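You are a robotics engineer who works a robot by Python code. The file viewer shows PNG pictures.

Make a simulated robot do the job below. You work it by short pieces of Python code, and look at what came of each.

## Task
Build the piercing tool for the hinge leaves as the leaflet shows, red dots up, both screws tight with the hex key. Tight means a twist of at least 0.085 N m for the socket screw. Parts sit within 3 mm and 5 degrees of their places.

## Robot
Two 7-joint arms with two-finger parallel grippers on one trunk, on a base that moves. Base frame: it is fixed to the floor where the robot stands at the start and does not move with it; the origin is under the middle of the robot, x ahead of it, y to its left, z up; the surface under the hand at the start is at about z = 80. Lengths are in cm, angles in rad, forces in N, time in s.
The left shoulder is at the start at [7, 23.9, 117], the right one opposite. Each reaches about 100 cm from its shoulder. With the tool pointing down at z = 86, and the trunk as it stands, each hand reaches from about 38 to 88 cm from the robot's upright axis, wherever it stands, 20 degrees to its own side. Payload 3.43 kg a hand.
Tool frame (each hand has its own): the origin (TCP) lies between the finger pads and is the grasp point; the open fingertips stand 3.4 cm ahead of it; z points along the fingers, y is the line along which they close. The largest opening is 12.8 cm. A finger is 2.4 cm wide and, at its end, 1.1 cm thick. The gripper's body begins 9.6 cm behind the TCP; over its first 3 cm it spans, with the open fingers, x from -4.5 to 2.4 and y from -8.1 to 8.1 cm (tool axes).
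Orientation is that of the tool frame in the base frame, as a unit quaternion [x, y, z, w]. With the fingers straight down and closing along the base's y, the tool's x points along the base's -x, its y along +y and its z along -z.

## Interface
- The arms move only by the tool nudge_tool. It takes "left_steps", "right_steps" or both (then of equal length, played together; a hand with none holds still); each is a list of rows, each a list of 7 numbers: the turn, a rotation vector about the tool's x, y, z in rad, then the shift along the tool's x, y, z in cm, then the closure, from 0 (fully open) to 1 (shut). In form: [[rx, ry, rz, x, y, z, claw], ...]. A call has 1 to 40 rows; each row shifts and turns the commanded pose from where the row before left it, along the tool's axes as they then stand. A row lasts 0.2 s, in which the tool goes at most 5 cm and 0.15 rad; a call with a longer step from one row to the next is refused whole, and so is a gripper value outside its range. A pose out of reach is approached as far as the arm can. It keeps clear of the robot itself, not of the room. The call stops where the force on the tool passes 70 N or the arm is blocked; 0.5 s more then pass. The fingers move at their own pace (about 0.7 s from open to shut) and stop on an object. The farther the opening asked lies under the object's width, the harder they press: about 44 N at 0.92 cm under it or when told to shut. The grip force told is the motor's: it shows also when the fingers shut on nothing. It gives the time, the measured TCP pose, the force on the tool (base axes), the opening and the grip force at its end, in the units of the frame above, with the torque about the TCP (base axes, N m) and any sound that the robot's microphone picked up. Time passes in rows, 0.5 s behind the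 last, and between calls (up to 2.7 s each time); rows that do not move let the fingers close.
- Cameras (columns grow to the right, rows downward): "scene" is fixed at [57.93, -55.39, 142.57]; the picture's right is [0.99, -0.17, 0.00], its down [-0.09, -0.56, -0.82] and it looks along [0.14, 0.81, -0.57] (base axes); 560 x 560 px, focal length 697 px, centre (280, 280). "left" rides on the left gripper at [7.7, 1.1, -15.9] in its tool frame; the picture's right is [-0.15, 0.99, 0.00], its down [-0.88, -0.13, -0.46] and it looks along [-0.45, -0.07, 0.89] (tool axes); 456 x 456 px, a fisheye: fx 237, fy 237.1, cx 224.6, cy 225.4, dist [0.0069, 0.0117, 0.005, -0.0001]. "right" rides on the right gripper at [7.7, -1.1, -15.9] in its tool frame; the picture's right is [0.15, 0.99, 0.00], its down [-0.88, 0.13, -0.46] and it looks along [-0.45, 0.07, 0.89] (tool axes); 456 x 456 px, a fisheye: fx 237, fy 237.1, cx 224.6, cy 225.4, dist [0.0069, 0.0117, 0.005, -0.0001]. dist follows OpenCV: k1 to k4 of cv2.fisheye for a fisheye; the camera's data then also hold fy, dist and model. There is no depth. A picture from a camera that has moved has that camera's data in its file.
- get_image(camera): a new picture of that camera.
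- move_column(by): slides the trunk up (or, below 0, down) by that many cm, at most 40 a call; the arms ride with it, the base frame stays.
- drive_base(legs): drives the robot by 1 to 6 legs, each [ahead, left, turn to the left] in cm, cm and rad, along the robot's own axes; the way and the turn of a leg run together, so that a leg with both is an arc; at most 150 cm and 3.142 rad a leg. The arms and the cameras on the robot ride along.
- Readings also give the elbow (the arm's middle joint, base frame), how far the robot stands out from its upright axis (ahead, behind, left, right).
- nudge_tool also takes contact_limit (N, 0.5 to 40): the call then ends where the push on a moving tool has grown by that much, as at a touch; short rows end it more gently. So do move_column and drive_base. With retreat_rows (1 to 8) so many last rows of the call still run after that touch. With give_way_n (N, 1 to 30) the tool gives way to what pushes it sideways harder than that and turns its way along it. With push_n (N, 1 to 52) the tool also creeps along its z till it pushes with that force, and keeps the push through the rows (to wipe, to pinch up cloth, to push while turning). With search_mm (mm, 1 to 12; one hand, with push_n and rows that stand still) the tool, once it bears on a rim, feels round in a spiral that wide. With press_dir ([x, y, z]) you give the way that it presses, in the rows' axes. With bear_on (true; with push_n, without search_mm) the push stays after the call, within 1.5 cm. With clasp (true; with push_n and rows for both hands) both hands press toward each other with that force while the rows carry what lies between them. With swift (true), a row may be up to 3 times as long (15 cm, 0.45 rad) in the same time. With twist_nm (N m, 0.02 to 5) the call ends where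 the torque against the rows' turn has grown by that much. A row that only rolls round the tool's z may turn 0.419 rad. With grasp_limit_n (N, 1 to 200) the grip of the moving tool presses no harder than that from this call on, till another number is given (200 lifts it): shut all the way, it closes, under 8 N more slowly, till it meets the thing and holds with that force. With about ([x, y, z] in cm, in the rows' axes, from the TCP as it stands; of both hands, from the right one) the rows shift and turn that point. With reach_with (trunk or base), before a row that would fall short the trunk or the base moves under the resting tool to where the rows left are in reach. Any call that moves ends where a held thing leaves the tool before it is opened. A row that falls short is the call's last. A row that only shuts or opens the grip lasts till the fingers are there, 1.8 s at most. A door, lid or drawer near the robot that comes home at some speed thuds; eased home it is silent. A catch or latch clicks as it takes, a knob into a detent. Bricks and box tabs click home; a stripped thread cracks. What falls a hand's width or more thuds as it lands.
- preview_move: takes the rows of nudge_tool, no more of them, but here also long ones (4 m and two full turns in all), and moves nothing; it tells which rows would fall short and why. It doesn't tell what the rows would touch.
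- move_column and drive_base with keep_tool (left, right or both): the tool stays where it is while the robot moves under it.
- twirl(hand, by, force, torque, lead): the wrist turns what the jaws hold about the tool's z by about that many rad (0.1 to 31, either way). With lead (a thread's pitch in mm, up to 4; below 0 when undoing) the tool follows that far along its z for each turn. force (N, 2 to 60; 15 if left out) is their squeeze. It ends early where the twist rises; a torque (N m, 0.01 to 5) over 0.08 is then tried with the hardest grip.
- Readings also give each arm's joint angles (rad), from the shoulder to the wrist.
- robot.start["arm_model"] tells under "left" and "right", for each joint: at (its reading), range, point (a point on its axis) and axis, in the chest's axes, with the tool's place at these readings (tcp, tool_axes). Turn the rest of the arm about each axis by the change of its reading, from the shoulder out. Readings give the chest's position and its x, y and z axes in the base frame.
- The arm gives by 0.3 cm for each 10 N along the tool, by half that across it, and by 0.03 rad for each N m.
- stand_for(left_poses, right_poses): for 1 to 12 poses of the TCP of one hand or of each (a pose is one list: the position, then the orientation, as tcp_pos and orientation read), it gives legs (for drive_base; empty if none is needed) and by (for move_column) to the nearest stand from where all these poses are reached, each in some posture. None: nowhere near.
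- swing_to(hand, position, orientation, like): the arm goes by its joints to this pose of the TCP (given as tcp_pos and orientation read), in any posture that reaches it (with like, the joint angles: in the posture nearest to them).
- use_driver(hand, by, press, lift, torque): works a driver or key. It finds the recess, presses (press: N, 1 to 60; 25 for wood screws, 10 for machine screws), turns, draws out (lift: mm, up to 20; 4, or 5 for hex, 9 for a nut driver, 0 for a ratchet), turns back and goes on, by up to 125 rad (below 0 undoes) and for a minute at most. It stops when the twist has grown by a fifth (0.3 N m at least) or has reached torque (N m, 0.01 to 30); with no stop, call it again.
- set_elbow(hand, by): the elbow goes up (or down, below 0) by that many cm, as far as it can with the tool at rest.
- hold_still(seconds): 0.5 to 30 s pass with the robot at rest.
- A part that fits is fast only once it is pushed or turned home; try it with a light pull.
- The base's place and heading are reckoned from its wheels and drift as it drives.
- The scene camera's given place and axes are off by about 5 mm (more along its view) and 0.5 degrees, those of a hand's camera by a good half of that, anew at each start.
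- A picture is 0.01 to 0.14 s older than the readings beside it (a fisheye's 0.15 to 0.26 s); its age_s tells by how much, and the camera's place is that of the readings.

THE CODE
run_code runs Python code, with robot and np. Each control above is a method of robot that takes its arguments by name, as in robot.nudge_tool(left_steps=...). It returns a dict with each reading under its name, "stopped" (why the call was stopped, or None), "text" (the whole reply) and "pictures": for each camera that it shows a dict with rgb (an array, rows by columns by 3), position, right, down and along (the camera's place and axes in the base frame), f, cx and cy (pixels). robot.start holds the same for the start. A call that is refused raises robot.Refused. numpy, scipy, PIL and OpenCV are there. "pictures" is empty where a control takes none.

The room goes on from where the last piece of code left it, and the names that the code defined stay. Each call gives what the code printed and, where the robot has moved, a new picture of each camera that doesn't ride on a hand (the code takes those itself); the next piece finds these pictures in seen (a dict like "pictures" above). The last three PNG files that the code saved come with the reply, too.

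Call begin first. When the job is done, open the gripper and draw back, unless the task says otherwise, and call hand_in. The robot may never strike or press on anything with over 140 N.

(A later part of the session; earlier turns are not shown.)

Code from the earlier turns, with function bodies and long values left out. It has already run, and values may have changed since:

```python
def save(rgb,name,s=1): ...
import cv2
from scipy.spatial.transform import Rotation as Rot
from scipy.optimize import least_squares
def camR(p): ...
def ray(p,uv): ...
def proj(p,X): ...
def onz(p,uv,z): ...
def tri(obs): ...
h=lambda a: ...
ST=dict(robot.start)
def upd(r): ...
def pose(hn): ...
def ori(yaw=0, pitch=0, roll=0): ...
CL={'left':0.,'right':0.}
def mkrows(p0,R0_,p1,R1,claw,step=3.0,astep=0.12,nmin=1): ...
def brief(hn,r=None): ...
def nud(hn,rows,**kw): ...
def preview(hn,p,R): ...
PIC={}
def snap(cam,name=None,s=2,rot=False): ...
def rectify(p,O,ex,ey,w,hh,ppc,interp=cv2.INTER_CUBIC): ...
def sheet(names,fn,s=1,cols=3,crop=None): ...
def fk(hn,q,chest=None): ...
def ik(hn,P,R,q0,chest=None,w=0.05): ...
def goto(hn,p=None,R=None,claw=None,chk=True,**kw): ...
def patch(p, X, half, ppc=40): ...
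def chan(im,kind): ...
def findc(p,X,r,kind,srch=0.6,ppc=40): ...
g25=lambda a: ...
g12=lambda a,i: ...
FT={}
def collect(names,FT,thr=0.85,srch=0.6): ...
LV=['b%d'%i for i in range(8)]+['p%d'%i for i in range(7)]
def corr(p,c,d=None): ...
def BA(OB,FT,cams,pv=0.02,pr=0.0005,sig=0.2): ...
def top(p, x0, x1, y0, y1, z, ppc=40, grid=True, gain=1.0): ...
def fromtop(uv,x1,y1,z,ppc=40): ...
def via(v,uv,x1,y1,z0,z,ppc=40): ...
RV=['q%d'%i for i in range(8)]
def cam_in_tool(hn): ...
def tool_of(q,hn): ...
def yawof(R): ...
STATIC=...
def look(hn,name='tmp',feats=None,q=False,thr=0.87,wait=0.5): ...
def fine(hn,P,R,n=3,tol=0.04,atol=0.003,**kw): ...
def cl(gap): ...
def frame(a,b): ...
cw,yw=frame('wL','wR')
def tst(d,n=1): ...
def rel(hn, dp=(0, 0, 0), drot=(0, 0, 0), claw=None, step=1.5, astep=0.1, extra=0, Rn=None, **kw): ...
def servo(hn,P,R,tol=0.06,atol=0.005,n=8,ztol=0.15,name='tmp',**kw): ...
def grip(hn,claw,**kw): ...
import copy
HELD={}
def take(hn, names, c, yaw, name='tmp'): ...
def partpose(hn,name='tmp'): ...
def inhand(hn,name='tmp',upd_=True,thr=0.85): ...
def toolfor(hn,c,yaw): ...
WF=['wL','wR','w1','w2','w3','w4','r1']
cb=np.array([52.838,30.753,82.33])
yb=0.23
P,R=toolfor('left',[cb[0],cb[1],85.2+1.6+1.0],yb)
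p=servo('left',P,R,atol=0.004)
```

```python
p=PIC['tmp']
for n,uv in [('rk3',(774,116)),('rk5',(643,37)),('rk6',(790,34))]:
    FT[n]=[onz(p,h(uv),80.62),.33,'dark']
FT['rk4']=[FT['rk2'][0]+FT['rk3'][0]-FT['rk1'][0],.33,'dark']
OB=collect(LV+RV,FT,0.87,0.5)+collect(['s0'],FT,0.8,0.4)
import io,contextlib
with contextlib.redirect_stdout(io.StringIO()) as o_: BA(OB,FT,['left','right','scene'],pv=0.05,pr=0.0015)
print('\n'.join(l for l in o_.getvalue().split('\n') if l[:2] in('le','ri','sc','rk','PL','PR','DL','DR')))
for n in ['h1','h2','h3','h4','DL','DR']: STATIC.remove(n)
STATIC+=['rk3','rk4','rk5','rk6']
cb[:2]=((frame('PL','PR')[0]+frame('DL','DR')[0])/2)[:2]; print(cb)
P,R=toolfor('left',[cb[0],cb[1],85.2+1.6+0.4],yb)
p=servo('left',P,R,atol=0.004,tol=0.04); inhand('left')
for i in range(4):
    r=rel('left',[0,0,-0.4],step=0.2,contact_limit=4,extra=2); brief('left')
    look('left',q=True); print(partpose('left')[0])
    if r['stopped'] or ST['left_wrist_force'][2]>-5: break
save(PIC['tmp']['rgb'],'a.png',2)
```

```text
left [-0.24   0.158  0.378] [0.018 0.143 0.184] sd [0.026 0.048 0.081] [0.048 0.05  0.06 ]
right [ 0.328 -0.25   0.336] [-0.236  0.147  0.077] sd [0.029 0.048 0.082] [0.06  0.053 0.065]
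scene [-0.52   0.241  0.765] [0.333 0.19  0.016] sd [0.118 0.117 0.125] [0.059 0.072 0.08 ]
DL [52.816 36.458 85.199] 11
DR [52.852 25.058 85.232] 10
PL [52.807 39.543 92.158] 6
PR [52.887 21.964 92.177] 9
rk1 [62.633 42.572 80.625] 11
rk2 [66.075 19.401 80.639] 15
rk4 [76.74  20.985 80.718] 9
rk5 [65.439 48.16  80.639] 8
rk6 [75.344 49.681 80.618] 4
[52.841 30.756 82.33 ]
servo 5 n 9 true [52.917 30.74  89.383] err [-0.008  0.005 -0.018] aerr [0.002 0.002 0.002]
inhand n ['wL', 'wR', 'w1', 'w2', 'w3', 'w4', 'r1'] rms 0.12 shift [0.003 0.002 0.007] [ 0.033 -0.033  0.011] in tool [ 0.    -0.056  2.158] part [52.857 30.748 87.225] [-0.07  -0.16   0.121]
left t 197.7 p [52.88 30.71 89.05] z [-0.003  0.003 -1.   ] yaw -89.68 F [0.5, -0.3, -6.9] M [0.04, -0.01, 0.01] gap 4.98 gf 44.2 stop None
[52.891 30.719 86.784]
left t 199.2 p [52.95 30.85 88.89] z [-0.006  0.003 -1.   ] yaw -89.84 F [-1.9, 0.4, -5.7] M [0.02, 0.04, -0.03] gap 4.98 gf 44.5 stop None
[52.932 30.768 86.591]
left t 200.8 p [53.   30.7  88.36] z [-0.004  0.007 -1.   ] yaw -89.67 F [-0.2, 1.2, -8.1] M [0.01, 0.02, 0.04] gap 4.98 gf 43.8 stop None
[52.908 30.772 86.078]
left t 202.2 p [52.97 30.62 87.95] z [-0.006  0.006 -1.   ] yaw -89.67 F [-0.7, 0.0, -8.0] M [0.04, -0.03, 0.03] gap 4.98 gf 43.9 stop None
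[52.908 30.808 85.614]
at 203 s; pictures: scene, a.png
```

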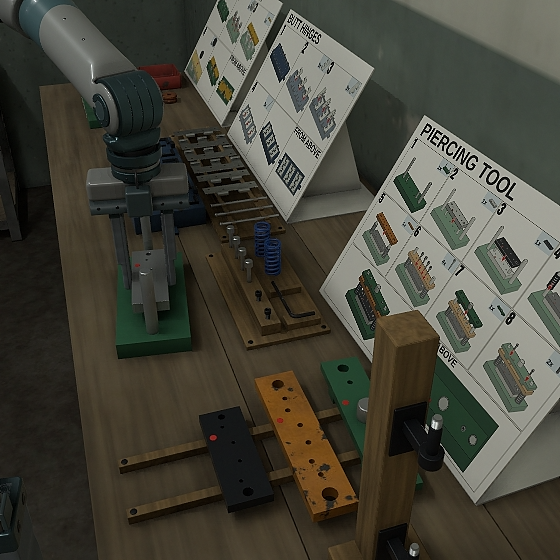

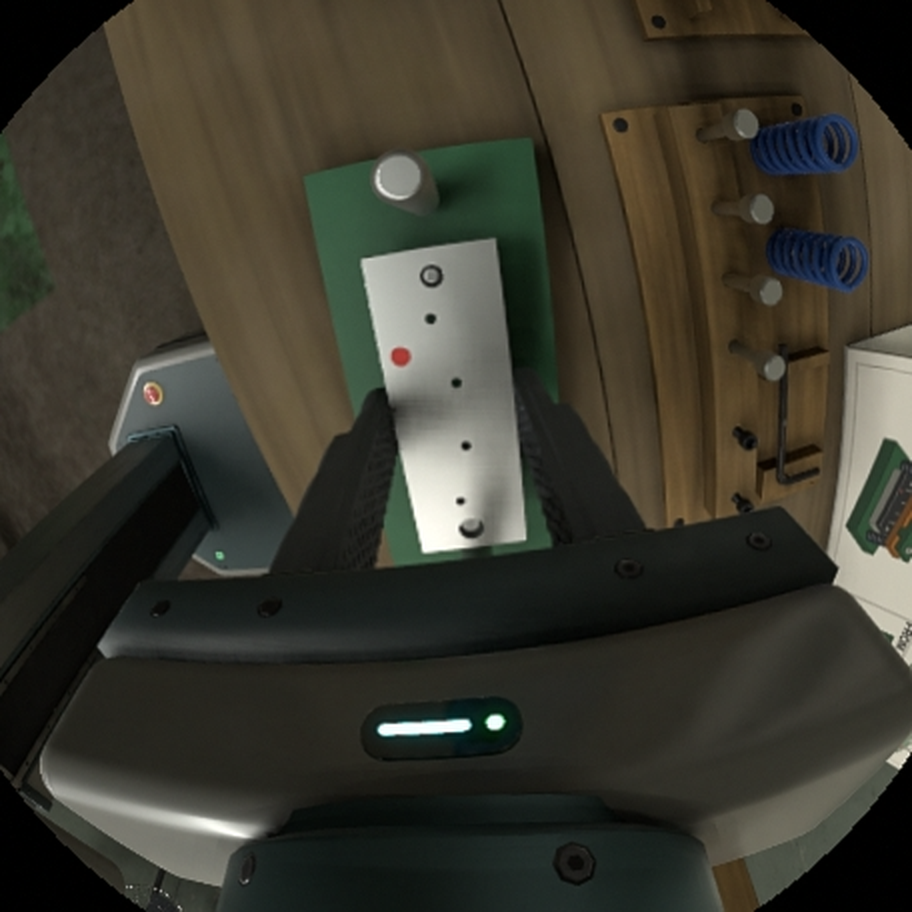

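```python
def lower(hn,n,dz=0.4,lim=4,stopF=-3,held=True):
    for i in range(n):
        r=rel(hn,[0,0,-dz],step=0.2,contact_limit=lim,extra=3)
        p=look(hn,q=True,wait=0.5); print('true',p['true'][0],'part',partpose(hn)[0] if held else '','F',ST[hn+'_wrist_force'],'M',ST[hn+'_moment'],r['stopped'])
        if r['stopped'] or ST[hn+'_wrist_force'][2]>stopF: break
rel('left',[-0.04,0,0])
lower('left',6)
```

```text
true [52.915 30.772 87.306] part [52.853 30.788 85.148] F [0.4, 2.1, -7.8] M [0.03, -0.02, 0.05] None
true [52.926 30.769 86.911] part [52.866 30.787 84.753] F [0.6, 1.6, -7.1] M [0.05, 0.0, -0.02] None
true [52.976 30.784 86.559] part [52.91  30.801 84.401] F [-1.8, 0.0, -8.2] M [0.0, 0.04, 0.03] None
true [52.972 30.762 86.18 ] part [52.909 30.778 84.022] F [-0.3, 3.3, -8.4] M [0.06, 0.01, 0.01] None
true [52.964 30.793 86.073] part [52.903 30.805 83.915] F [0.8, 0.4, -8.6] M [0.0, -0.01, -0.03] stopped in row 3 (left hand): the force on the tool changed by as much as was asked; the commanded pose now lies on the row's line, as far along as the tool got
at 212 s; pictures: scene
```

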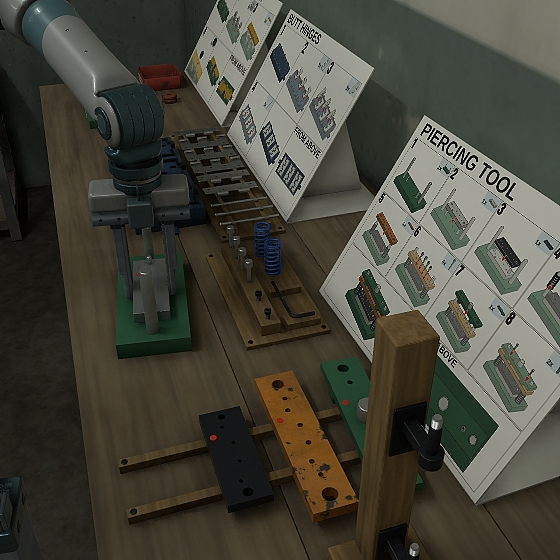

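```python
rel('left',[0,0,-0.18],extra=3); brief('left')
grip('left',cl(6.6))
rel('left',[0,0,4],step=1,contact_limit=6); brief('left')
def chk(name,locs,c,yaw,thr=0.8):
    Rp=Rot.from_euler('z',yaw,degrees=True); out={}
    for n,l in locs.items():
        X=np.array(c)+Rp.apply(l); Y,sc=findc(PIC[name],X,FT[n][1],FT[n][2],0.35); print(n,Y,'d',(Y-X)[:2],'%.2f'%sc); out[n]=Y
    return out
look('left'); WLOC=HELD['left']['loc']; chk('tmp',WLOC,[cb[0],cb[1],83.9],yb)
save(PIC['tmp']['rgb'],'a.png',2)
```

```text
left t 212.5 p [52.9  30.78 86.11] z [-0.004  0.004 -1.   ] yaw -89.68 F [-0.5, 2.0, -8.0] M [0.05, 0.01, -0.01] gap 4.95 gf 44.6 stop None
left t 213.5 p [52.91 30.77 86.13] z [-0.006  0.006 -1.   ] yaw -89.67 F [0.2, 0.2, 0.0] M [0.04, -0.03, 0.01] gap 6.58 gf 0.1 stop None
left t 215.6 p [52.88 30.62 90.03] z [-0.006  0.006 -1.   ] yaw -89.67 F [0.6, 0.3, -0.2] M [-0.03, 0.0, -0.04] gap 6.58 gf 0.0 stop None
tmp n 9 rms 0.22 read [52.89 30.62 90.04] true [52.919 30.59  90.042] z [-0.003  0.008 -1.   ] yaw -89.84
wL [53.308 36.593 83.89 ] d [0.49 0.14] 0.00
wR [52.993 25.243 83.91 ] d [0.13  0.185] 0.64
w1 [52.615 34.903 83.915] d [0.083 0.047] 0.99
w2 [53.213 32.218 83.905] d [0.076 0.066] 0.98
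w3 [53.216 29.45  83.93 ] d [0.06  0.098] 0.98
w4 [52.639 26.758 83.932] d [0.073 0.106] 0.97
r1 [51.223 33.615 83.965] d [0.078 0.067] 0.98
at 216 s; pictures: scene, a.png
```

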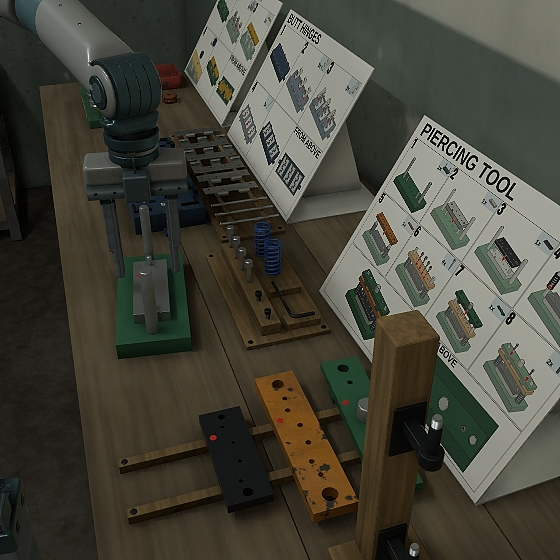

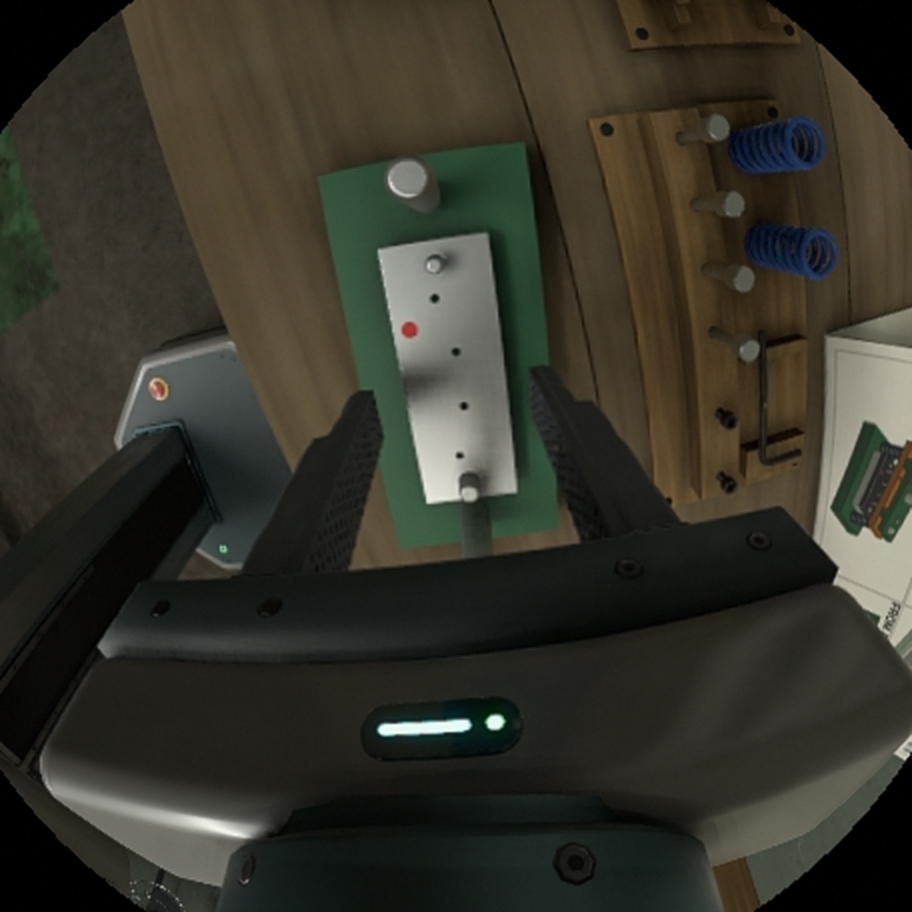

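```python
ck,yk=frame('kL','kR'); print(ck,yk)
Rk=Rot.from_euler('z',yk,degrees=True)
PL_={1:(-.22,4.11),2:(.38,1.41),3:(.38,-1.39),4:(-.22,-4.09)}
for i in PL_: FT['k%d'%i]=[ck+Rk.apply([*PL_[i],0]),.22,'dark']
rel('left',[0,0,8],step=2)
R=ori(yk-90)
goto('left',[ck[0],ck[1],98],R,claw=cl(6.8))
goto('left',[ck[0],ck[1],87],R)
servo('left',[ck[0]+.06,ck[1],86.5],R)
chk('tmp',{n:Rk.inv().apply(FT[n][0]-ck) for n in ['kL','kR','k1','k2','k3','k4','r2']},ck,yk)
rel('left',[0,0,-1.9],step=0.6,contact_limit=6); brief('left')
servo('left',[ck[0]+.06,ck[1],84.55],R,atol=0.006,ztol=0.06)
save(PIC['tmp']['rgb'],'a.png',2)
```

```text
[61.443 -1.345 82.238] 8.420326234257413
left t 221.3 p [61.51 -1.37 97.88] z [-0.002  0.001 -1.   ] yaw -81.56 F [0.1, -1.0, -0.6] M [0.01, -0.02, -0.02] gap 6.8 gf 0.1 stop None
left t 222.7 p [61.41 -1.16 87.28] z [-0.002  0.001 -1.   ] yaw -81.56 F [0.1, 0.3, -0.3] M [0.02, -0.01, -0.01] gap 6.8 gf 0.0 stop None
servo 1 n 14 true [61.521 -1.347 86.475] err [-0.018  0.002  0.025] aerr [-0.     0.001  0.001]
kL [60.606  4.31  82.211] d [0.    0.003] 0.99
kR [62.274 -7.005 82.264] d [-0.006 -0.008] 0.95
k1 [60.55   2.672 82.238] d [-0.073 -0.017] 0.99
k2 [61.52   0.088 82.238] d [-0.092 -0.017] 0.98
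k3 [61.955 -2.685 82.238] d [-0.067 -0.021] 0.99
k4 [61.755 -5.44  82.238] d [-0.069 -0.017] 0.99
r2 [59.359  1.174 82.259] d [ 0.004 -0.009] 0.99
left t 225.6 p [61.45 -1.47 84.75] z [-0.002  0.001 -1.   ] yaw -81.56 F [-0.1, 0.8, -0.1] M [0.01, 0.0, -0.01] gap 6.8 gf 0.2 stop None
servo 1 n 13 true [61.512 -1.315 84.541] err [-0.009 -0.03   0.009] aerr [-0.001  0.001 -0.   ]
at 227 s; pictures: scene, a.png
```

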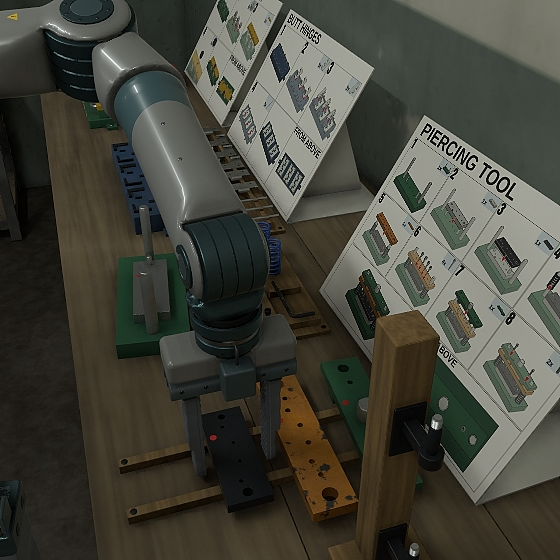

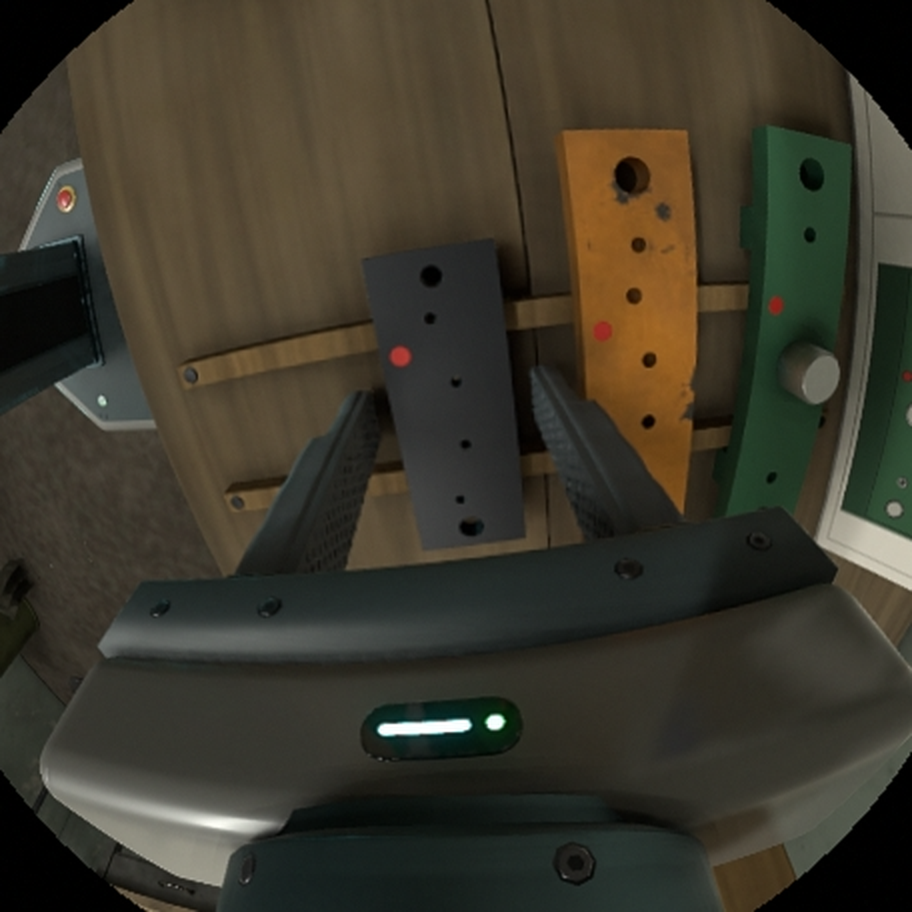

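```python
PL_={1:(-.3,4.11),2:(.3,1.40),3:(.3,-1.40),4:(-.3,-4.11)}
for i in PL_: FT['k%d'%i][0]=ck+Rk.apply([*PL_[i],0])
cb[:2]=[52.91,30.785]
take('left',['kL','kR','k1','k2','k3','k4','r2'],ck,yk)
grip('left',cl(5.2)); grip('left',1.0)
rel('left',[0,0,1.5],step=0.5); brief('left')
rel('left',[0,0,4],step=1); 
look('left'); inhand('left')
P,R=toolfor('left',[cb[0],cb[1],96],yb)
rel('left',[0,0,8.2],step=1.5)
goto('left',P,R,step=2)
servo('left',P,R,tol=0.15,atol=0.006); inhand('left')
P,R=toolfor('left',[cb[0],cb[1],85.2+1.25+0.8],yb)
rel('left',P-PIC['tmp']['true'][0],step=0.8,contact_limit=5); brief('left')
look('left'); inhand('left')
P,R=toolfor('left',[cb[0],cb[1],85.2+1.25+0.4],yb)
p=servo('left',P,R,atol=0.004,tol=0.04); inhand('left'); print([o[1] for o in p['ob']])
save(PIC['tmp']['rgb'],'a.png',2)
```

```text
left t 228.3 p [61.47 -1.31 84.51] z [-0.002  0.001 -1.   ] yaw -81.56 F [-0.4, -0.4, -0.3] M [0.0, 0.02, -0.01] gap 5.22 gf 0.0 stop None
left t 229.9 p [61.45 -1.36 84.51] z [-0.002  0.001 -1.   ] yaw -81.56 F [-0.4, 1.5, 0.0] M [0.31, -0.09, 0.05] gap 4.97 gf 44.3 stop None
left t 231.0 p [61.42 -1.43 85.96] z [ 0.003 -0.003 -1.   ] yaw -81.65 F [-0.5, -0.3, -6.5] M [0.03, 0.01, 0.0] gap 4.97 gf 43.9 stop None
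tmp n 12 rms 0.11 read [61.53 -1.55 90.12] true [61.518 -1.48  90.003] z [ 0.002 -0.005 -1.   ] yaw -81.57
inhand n ['k2', 'k3', 'k4', 'r2'] rms 0.14 shift [ 0.023 -0.041 -0.032] [ 0.045 -0.041  0.077] in tool [-0.065 -0.059  2.335] part [61.474 -1.565 87.669] [-0.316 -0.074  8.503]
left t 238.5 p [52.88 30.84 98.28] z [ 0.001  0.007 -1.   ] yaw -89.51 F [0.9, -0.5, -6.2] M [0.0, -0.01, -0.02] gap 4.97 gf 44.2 stop None
servo 1 n 10 true [52.948 30.918 98.396] err [ 0.02  -0.068 -0.061] aerr [ 0.002 -0.003 -0.005]
inhand n ['kR', 'k3', 'k4', 'r2'] rms 0.12 shift [-0.001  0.004  0.002] [-0.295  0.035 -0.138] in tool [-0.06  -0.059  2.333] part [52.884 30.852 96.063] [-0.417  0.181  0.353]
left t 243.9 p [52.93 30.9  89.46] z [-0.001 -0.004 -1.   ] yaw -89.68 F [0.0, 0.1, -5.5] M [-0.03, -0.01, -0.02] gap 4.97 gf 44.1 stop None
tmp n 9 rms 0.27 read [52.91 30.89 89.46] true [52.986 30.891 89.403] z [ 0.001 -0.002 -1.   ] yaw -89.62
inhand n ['kL', 'k1', 'k2', 'k3', 'k4', 'r2'] rms 0.08 shift [ 0.001  0.001 -0.004] [0.2   0.031 0.048] in tool [-0.06  -0.059  2.337] part [52.93  30.826 87.066] [-0.219  0.039  0.358]
servo 8 n 9 true [52.964 30.784 89.155] err [0.001 0.057 0.032] aerr [-0.003  0.002 -0.002]
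inhand n ['kL', 'k1', 'k2', 'k3', 'k4', 'r2'] rms 0.10 shift [0.012 0.011 0.033] [0.187 0.01  0.115] in tool [-0.048 -0.046  2.304] part [52.926 30.747 86.85 ] [ 0.378 -0.104  0.45 ]
['rk1', 'rk2', 'PL', 'u1', 'u2', 'u3', 'u4', 'rk3', 'rk5']
at 254 s; pictures: scene, a.png
```

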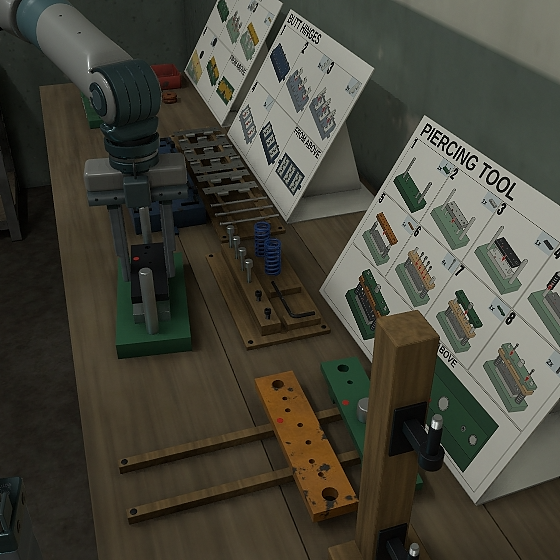

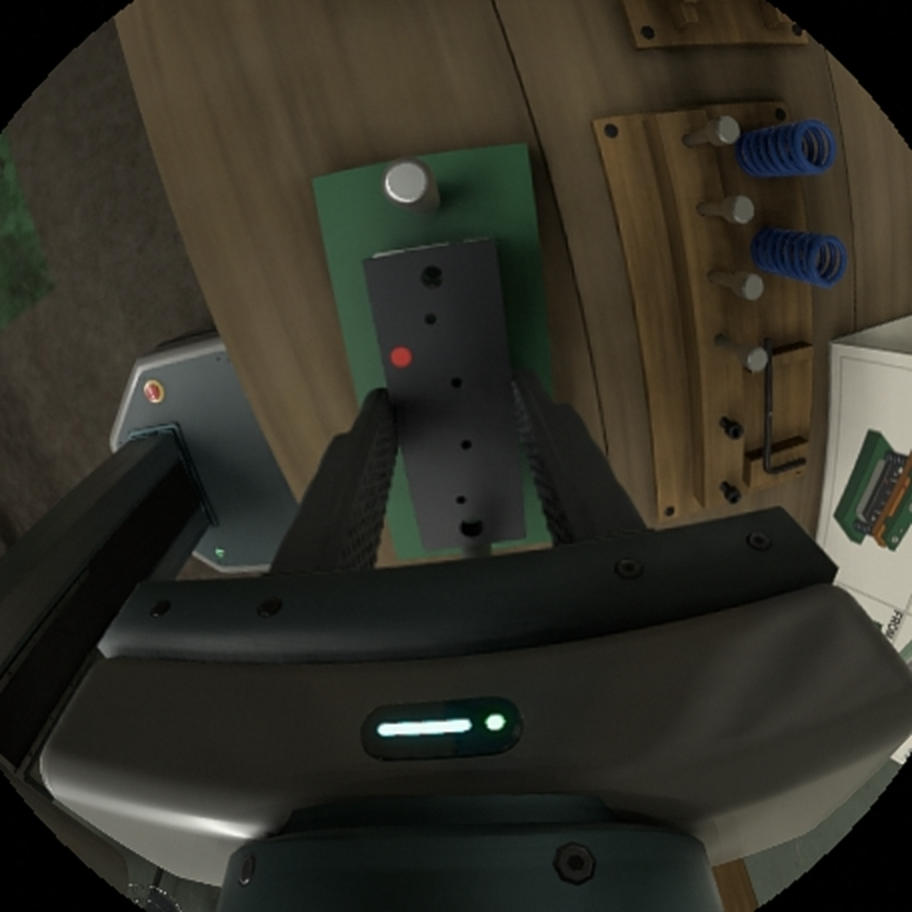

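```python
p=PIC['tmp']
for o in p['ob']: print(o[1],proj(p,FT[o[1]][0])-o[2],round(o[3],2))
lower('left',6,stopF=-1.5)
save(PIC['tmp']['rgb'],'a.png',2)
```

```text
rk1 [ 0.313 -0.104] 0.9
rk2 [0.61  0.392] 0.95
PL [0.079 0.031] 0.93
u1 [-0.545 -0.351] 0.9
u2 [-0.257 -0.093] 0.93
u3 [-0.478  0.099] 0.97
u4 [-0.208  0.034] 0.94
rk3 [0.082 0.233] 0.88
rk5 [ 0.166 -0.395] 0.93
true [53.01  30.917 88.902] part [52.97  30.876 86.597] F [-0.5, -0.3, -6.8] M [0.01, 0.0, -0.03] None
true [52.991 30.861 88.462] part [52.938 30.817 86.158] F [-2.0, 0.5, -6.0] M [-0.02, 0.09, -0.09] None
true [52.986 30.875 88.029] part [52.943 30.827 85.724] F [-1.1, -2.3, -6.6] M [-0.01, 0.01, -0.04] None
true [52.966 30.828 87.605] part [52.917 30.79  85.301] F [-0.9, 0.5, -5.9] M [0.0, 0.01, -0.04] None
true [52.952 30.855 87.393] part [52.909 30.818 85.088] F [-0.7, -0.3, -2.7] M [-0.08, -0.02, -0.05] None
true [52.951 30.872 87.429] part [52.902 30.836 85.124] F [0.8, 0.1, -5.8] M [0.01, 0.01, -0.04] stopped in row 2 (left hand): the force on the tool changed by as much as was asked; the commanded pose now lies on the row's line, as far along as the tool got
at 264 s; pictures: scene, a.png
```

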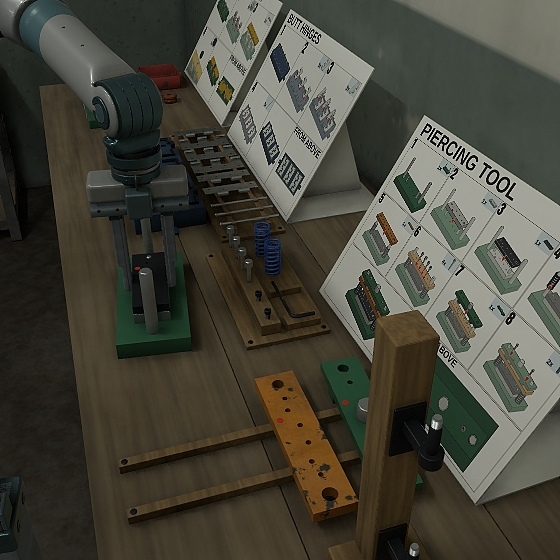

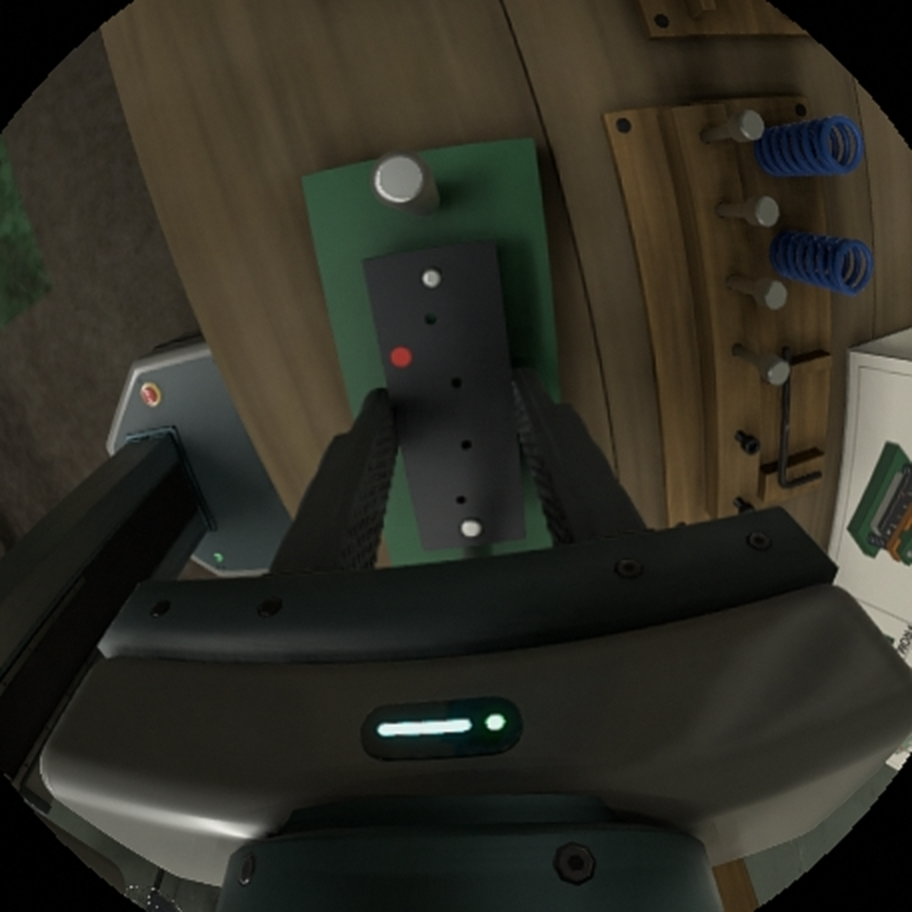

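```python
rel('left',[0,0,-0.2],extra=3); brief('left')
grip('left',cl(6.6))
rel('left',[0,0,4],step=1,contact_limit=6); brief('left')
look('left'); KLOC=HELD['left']['loc']; KH=chk('tmp',KLOC,[cb[0],cb[1],85.1],yb)
rel('left',[0,0,7],step=2)
goto('left',[70,31,98],ori(-81.5))
goto('left',[70,31,92.5],ori(-81.5))
look('left','sp0')
goto('left',[68,38,92.5],ori(-81.5))
look('left','sp1')
save(np.vstack([top(PIC['sp0'],62,78,18,46,85.2,gain=1.4),top(PIC['sp1'],62,78,18,46,85.2,gain=1.4)]),'t1.png')
```

```text
left t 264.5 p [52.95 30.86 87.57] z [ 0.  0. -1.] yaw -89.68 F [-0.1, -0.2, -1.1] M [-0.03, -0.05, -0.01] gap 4.97 gf 44.0 stop None
left t 266.3 p [52.95 30.86 87.59] z [-0.001  0.001 -1.   ] yaw -89.68 F [0.7, -0.7, 0.9] M [0.02, 0.03, 0.0] gap 6.58 gf 0.1 stop None
left t 268.4 p [52.93 30.91 91.25] z [-0.003 -0.    -1.   ] yaw -89.68 F [0.5, -0.8, -0.4] M [-0.03, 0.01, 0.02] gap 6.58 gf 0.2 stop None
tmp n 9 rms 0.19 read [52.93 30.91 91.27] true [52.933 30.89  91.207] z [ 0.     0.005 -1.   ] yaw -89.79
kL [53.327 36.989 85.074] d [0.44 0.49] 0.00
kR [53.463 25.601 85.126] d [0.53 0.53] 0.00
k1 [52.575 34.907 85.1  ] d [-0.019  0.013] 0.94
k2 [53.187 32.224 85.1  ] d [-0.017  0.038] 0.96
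k3 [53.218 29.485 85.1  ] d [0.002 0.099] 0.97
k4 [52.643 26.798 85.1  ] d [0.017 0.124] 0.98
r2 [51.208 33.645 85.121] d [0.005 0.061] 0.99
left t 272.0 p [69.78 30.96 98.08] z [-0.004 -0.002 -1.   ] yaw -81.40 F [0.5, -0.3, -0.2] M [0.0, 0.03, 0.03] gap 6.58 gf 0.2 stop None
left t 273.0 p [70.02 30.97 92.75] z [ 0.007 -0.001 -1.   ] yaw -81.56 F [0.1, -0.3, 0.1] M [0.0, 0.01, 0.0] gap 6.58 gf 0.0 stop None
sp0 n 9 rms 0.23 read [70.02 30.99 92.73] true [70.107 31.043 92.74 ] z [ 0.009 -0.001 -1.   ] yaw -81.44
left t 274.6 p [68.   37.97 92.31] z [-0.003 -0.    -1.   ] yaw -81.40 F [-0.2, 1.0, 0.6] M [0.01, 0.0, -0.01] gap 6.58 gf 0.0 stop None
sp1 n 8 rms 0.25 read [67.99 37.98 92.31] true [68.093 38.03  92.389] z [-0.002  0.004 -1.   ] yaw -81.43
at 275 s; pictures: scene, t1.png
```

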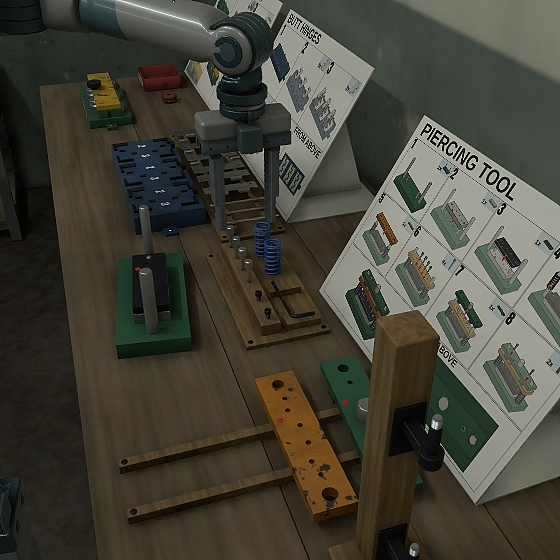

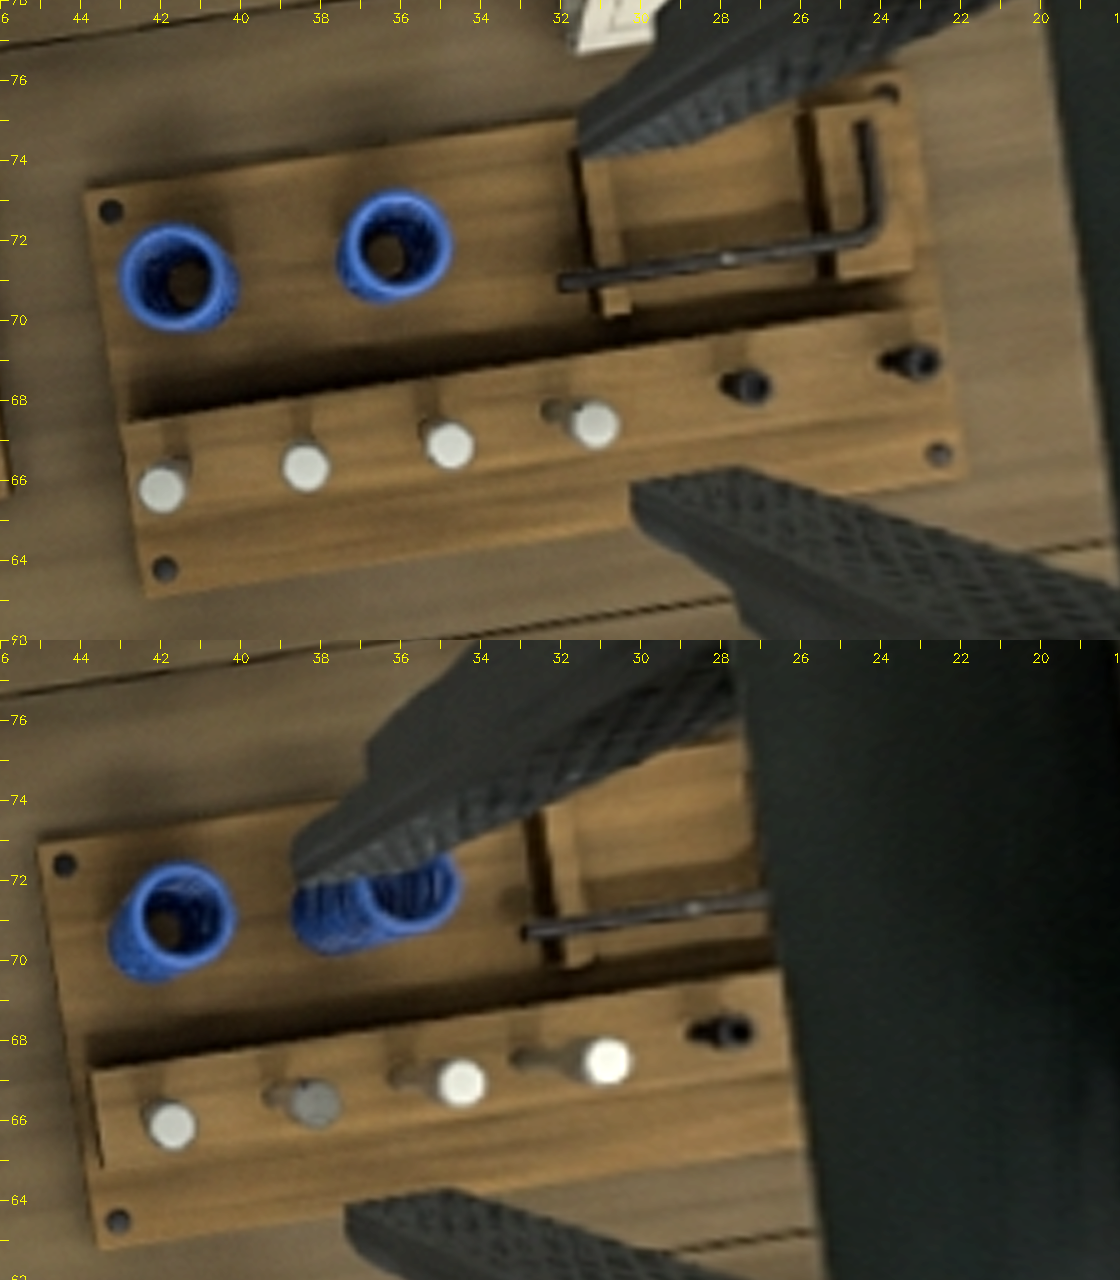

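```python
def findring(p,X,r=1.15,w=0.14,srch=0.6,ppc=40):
    half=r+0.5+srch; im,O=patch(p,X,half,ppc); im=im.astype(np.float32); g=im[...,2]
    n=int((r+.4)*ppc); yy,xx=np.mgrid[-n:n+1,-n:n+1]/ppc; rr=np.hypot(xx,yy)
    T=np.exp(-((rr-r)/w)**2/2).astype(np.float32); M=(abs(rr-r)<=.4).astype(np.float32)
    c=np.nan_to_num(cv2.matchTemplate(g,T,cv2.TM_CCOEFF_NORMED,mask=M),nan=-1,posinf=-1,neginf=-1)
    i,j=np.unravel_index(c.argmax(),c.shape)
    return O+np.array([-(i+n)/ppc,-(j+n)/ppc,0]),float(c[i,j])
def multi(views,X,fn,thr,it=2):
    X=np.array(X,float)
    for _ in range(it):
        o=[]
        for v in views:
            uv=proj(PIC[v],X)
            if not(8<uv[0]<448 and 8<uv[1]<285): continue
            Y,sc=fn(PIC[v],X)
            if sc>thr:o.append((v,proj(PIC[v],Y),sc))
        X,res=tri([(PIC[v],uv) for v,uv,sc in o])
    print(X,[(v,round(sc,2),float(np.abs(r).max())) for (v,uv,sc),r in zip(o,res)]); return X
VV=['sp0','sp1','b0','b1','b2','b3','b4','b5','b6','q4','q5']
SP1=multi(VV,[71.05,41.6,85.6],findring,.55); SP2=multi(VV,[71.8,36.15,85.6],findring,.55)
for n in ['u1','u2','u3','u4']: multi(VV,FT[n][0],lambda p,X:findc(p,X,.55,'brightb',.4),.85)
ims=[]
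for v in ['q6','q7','b7','s0']:
    p=PIC[v]; uv=proj(p,[68,32,83]).astype(int); w=70
    ims.append(cv2.resize(p['rgb'][max(uv[1]-w,0):max(uv[1]-w,0)+2*w,uv[0]-w:uv[0]+w],None,fx=5,fy=5,interpolation=cv2.INTER_CUBIC))
sheet(ims,'sh.png',1,2)
```

```text
[70.983 41.555 86.034] [('sp0', 0.89, 0.3), ('sp1', 0.84, 0.7), ('b0', 0.71, 0.3), ('b1', 0.79, 0.4), ('b6', 0.64, 0.4), ('q4', 0.76, 0.2), ('q5', 0.73, 0.6)]
[71.801 36.121 85.968] [('sp0', 0.92, 0.2), ('b0', 0.7, 0.5), ('b1', 0.71, 0.6), ('b2', 0.7, 0.6), ('b3', 0.68, 0.4), ('b4', 0.59, 0.1), ('b5', 0.56, 0.3), ('b6', 0.63, 0.6), ('q4', 0.77, 0.2), ('q5', 0.71, 0.4)]
[65.914 41.827 85.996] [('sp0', 0.99, 0.3), ('sp1', 0.98, 0.2), ('b0', 0.91, 0.7), ('b1', 0.88, 0.7), ('b2', 0.93, 0.6), ('b4', 0.89, 0.2), ('q4', 0.88, 0.4), ('q5', 0.91, 0.2)]
[66.434 38.345 86.008] [('sp0', 0.99, 0.2), ('sp1', 0.93, 0.3), ('b0', 0.93, 0.7), ('b1', 0.88, 0.7), ('b2', 0.93, 0.3), ('b3', 0.9, 0.6), ('b4', 0.86, 0.1), ('b5', 0.87, 0.5), ('q4', 0.91, 0.5), ('q5', 0.92, 0.3)]
[66.947 34.871 86.048] [('sp0', 0.98, 0.1), ('sp1', 0.99, 0.2), ('b0', 0.95, 0.7), ('b1', 0.9, 0.6), ('b2', 0.95, 0.5), ('b3', 0.89, 0.6), ('b5', 0.9, 0.4), ('q4', 0.92, 0.6), ('q5', 0.91, 0.5)]
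[67.451 31.408 86.096] [('sp0', 0.98, 0.1), ('sp1', 0.99, 0.2), ('b0', 0.92, 0.3), ('b1', 0.9, 0.6), ('b2', 0.92, 0.7), ('b3', 0.94, 0.4), ('b5', 0.91, 0.3), ('b6', 0.89, 0.3), ('q4', 0.95, 0.4), ('q5', 0.93, 0.1)]
at 275 s; pictures: sh.png
```

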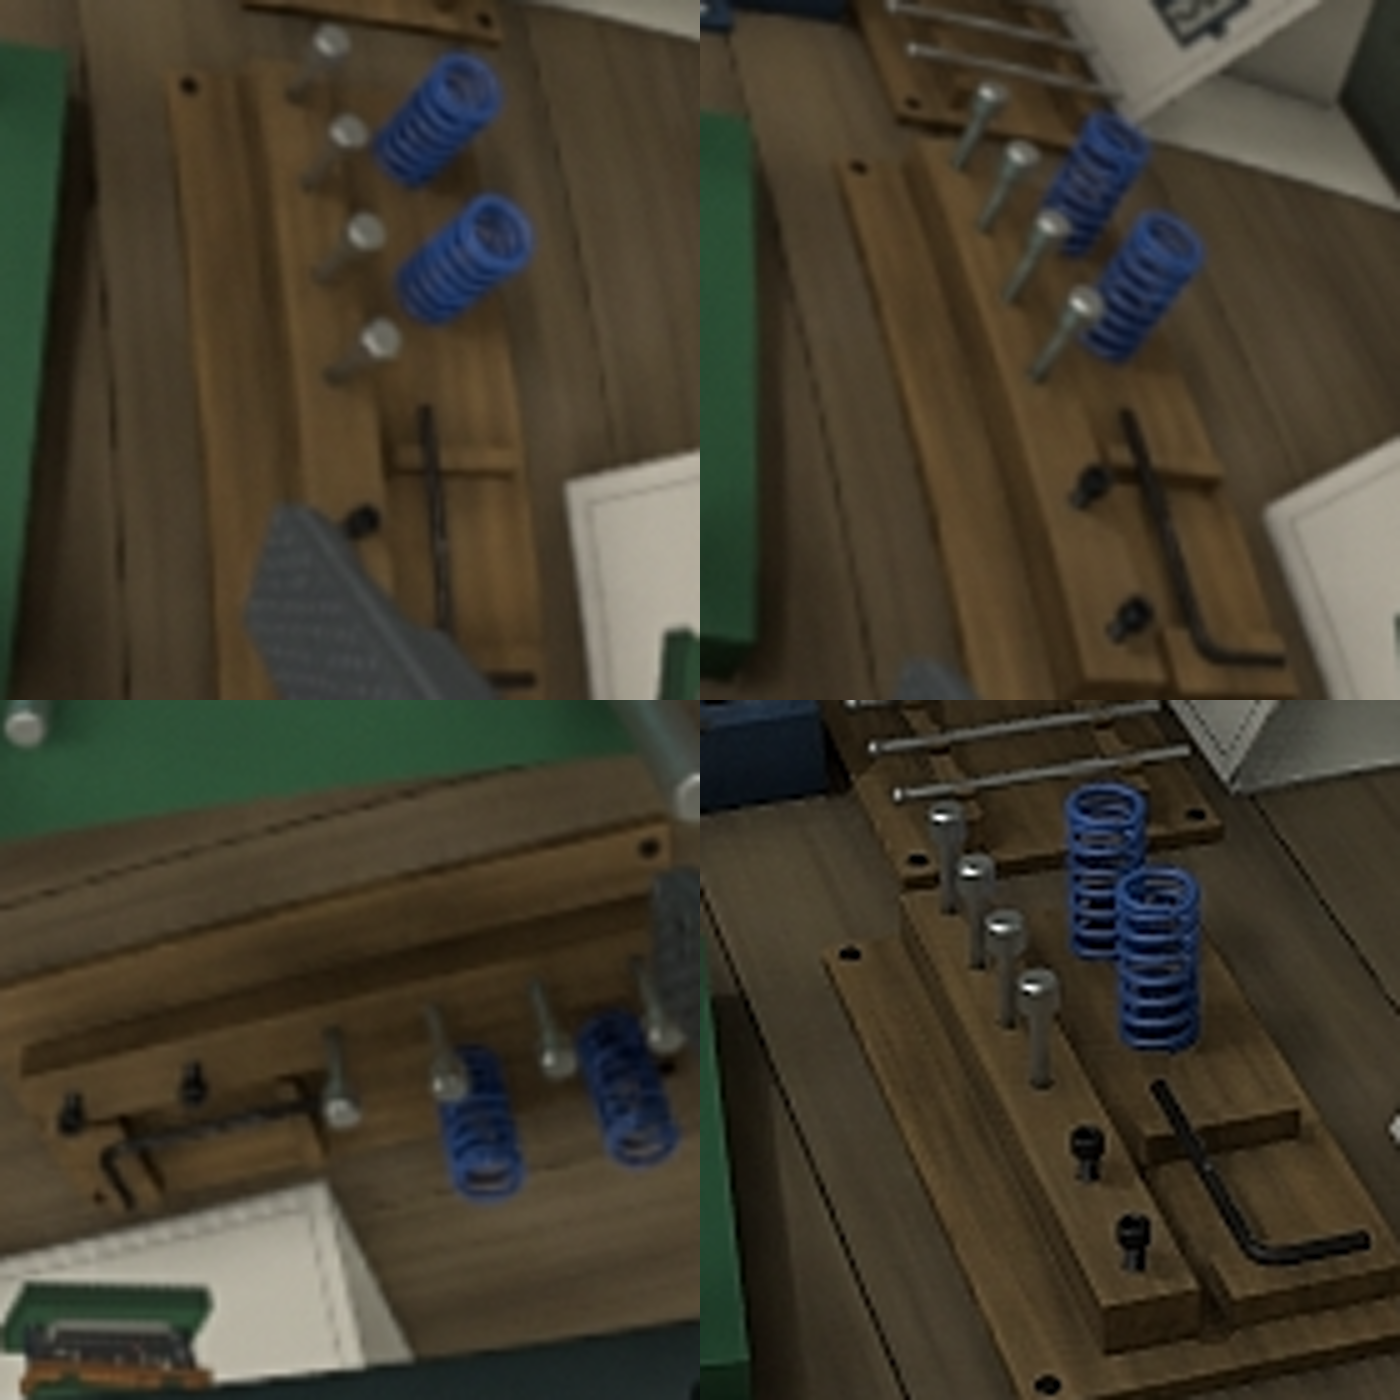

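```python
R=ori(-81.5)
def tcp_for(X,R,z):  # TCP (camera reckoning) that puts the jaws' middle on X
    P=np.array([X[0],X[1],z],float)+R.apply([0,0.06,0]); return P
goto('left',tcp_for(SP1,R,91),R,claw=cl(4.0))
servo('left',tcp_for(SP1,R,90.5),R,tol=0.08)
rel('left',[0,0,-3.5],step=0.6,contact_limit=4); brief('left')
servo('left',tcp_for(SP1,R,87),R,tol=0.06,atol=0.007)
save(PIC['tmp']['rgb'],'a.png',2)
grip('left',cl(2.9))
grip('left',1.0,grasp_limit_n=12)
rel('left',[0,0,2],step=0.5); brief('left')
look('left');save(PIC['tmp']['rgb'],'b.png',2)
```

```text
left t 276.1 p [71.11 41.46 90.83] z [ 0.001  0.002 -1.   ] yaw -81.49 F [-0.2, -0.6, 0.2] M [0.01, -0.01, 0.0] gap 3.96 gf 0.1 stop None
servo 4 n 5 true [71.064 41.577 90.495] err [-0.022 -0.013  0.005] aerr [-0.001  0.002 -0.002]
left t 282.7 p [70.98 41.47 87.  ] z [ 0.  0. -1.] yaw -81.40 F [-0.4, 0.3, 0.2] M [0.03, 0.01, 0.01] gap 3.96 gf 0.1 stop None
servo 0 n 5 true [71.083 41.577 87.14 ] err [-0.041 -0.013 -0.14 ] aerr [ 0.     0.002 -0.002]
left t 284.2 p [71.03 41.48 87.04] z [ 0.  0. -1.] yaw -81.40 F [-1.3, -0.3, 0.0] M [0.02, 0.0, 0.0] gap 2.87 gf 0.1 stop None
left t 285.2 p [71.03 41.49 87.05] z [ 0.  0. -1.] yaw -81.40 F [0.1, -0.4, 0.2] M [0.03, 0.0, 0.0] gap 2.54 gf 12.0 stop None
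left t 286.5 p [70.92 41.56 89.01] z [-0.002  0.001 -1.   ] yaw -81.49 F [0.5, 0.1, -0.6] M [-0.01, -0.03, 0.01] gap 2.54 gf 11.4 stop None
tmp n 5 rms 0.36 read [70.93 41.56 89.03] true [71.013 41.528 89.058] z [-0.001  0.002 -1.   ] yaw -81.46
at 287 s; pictures: scene, a.png, b.png
```

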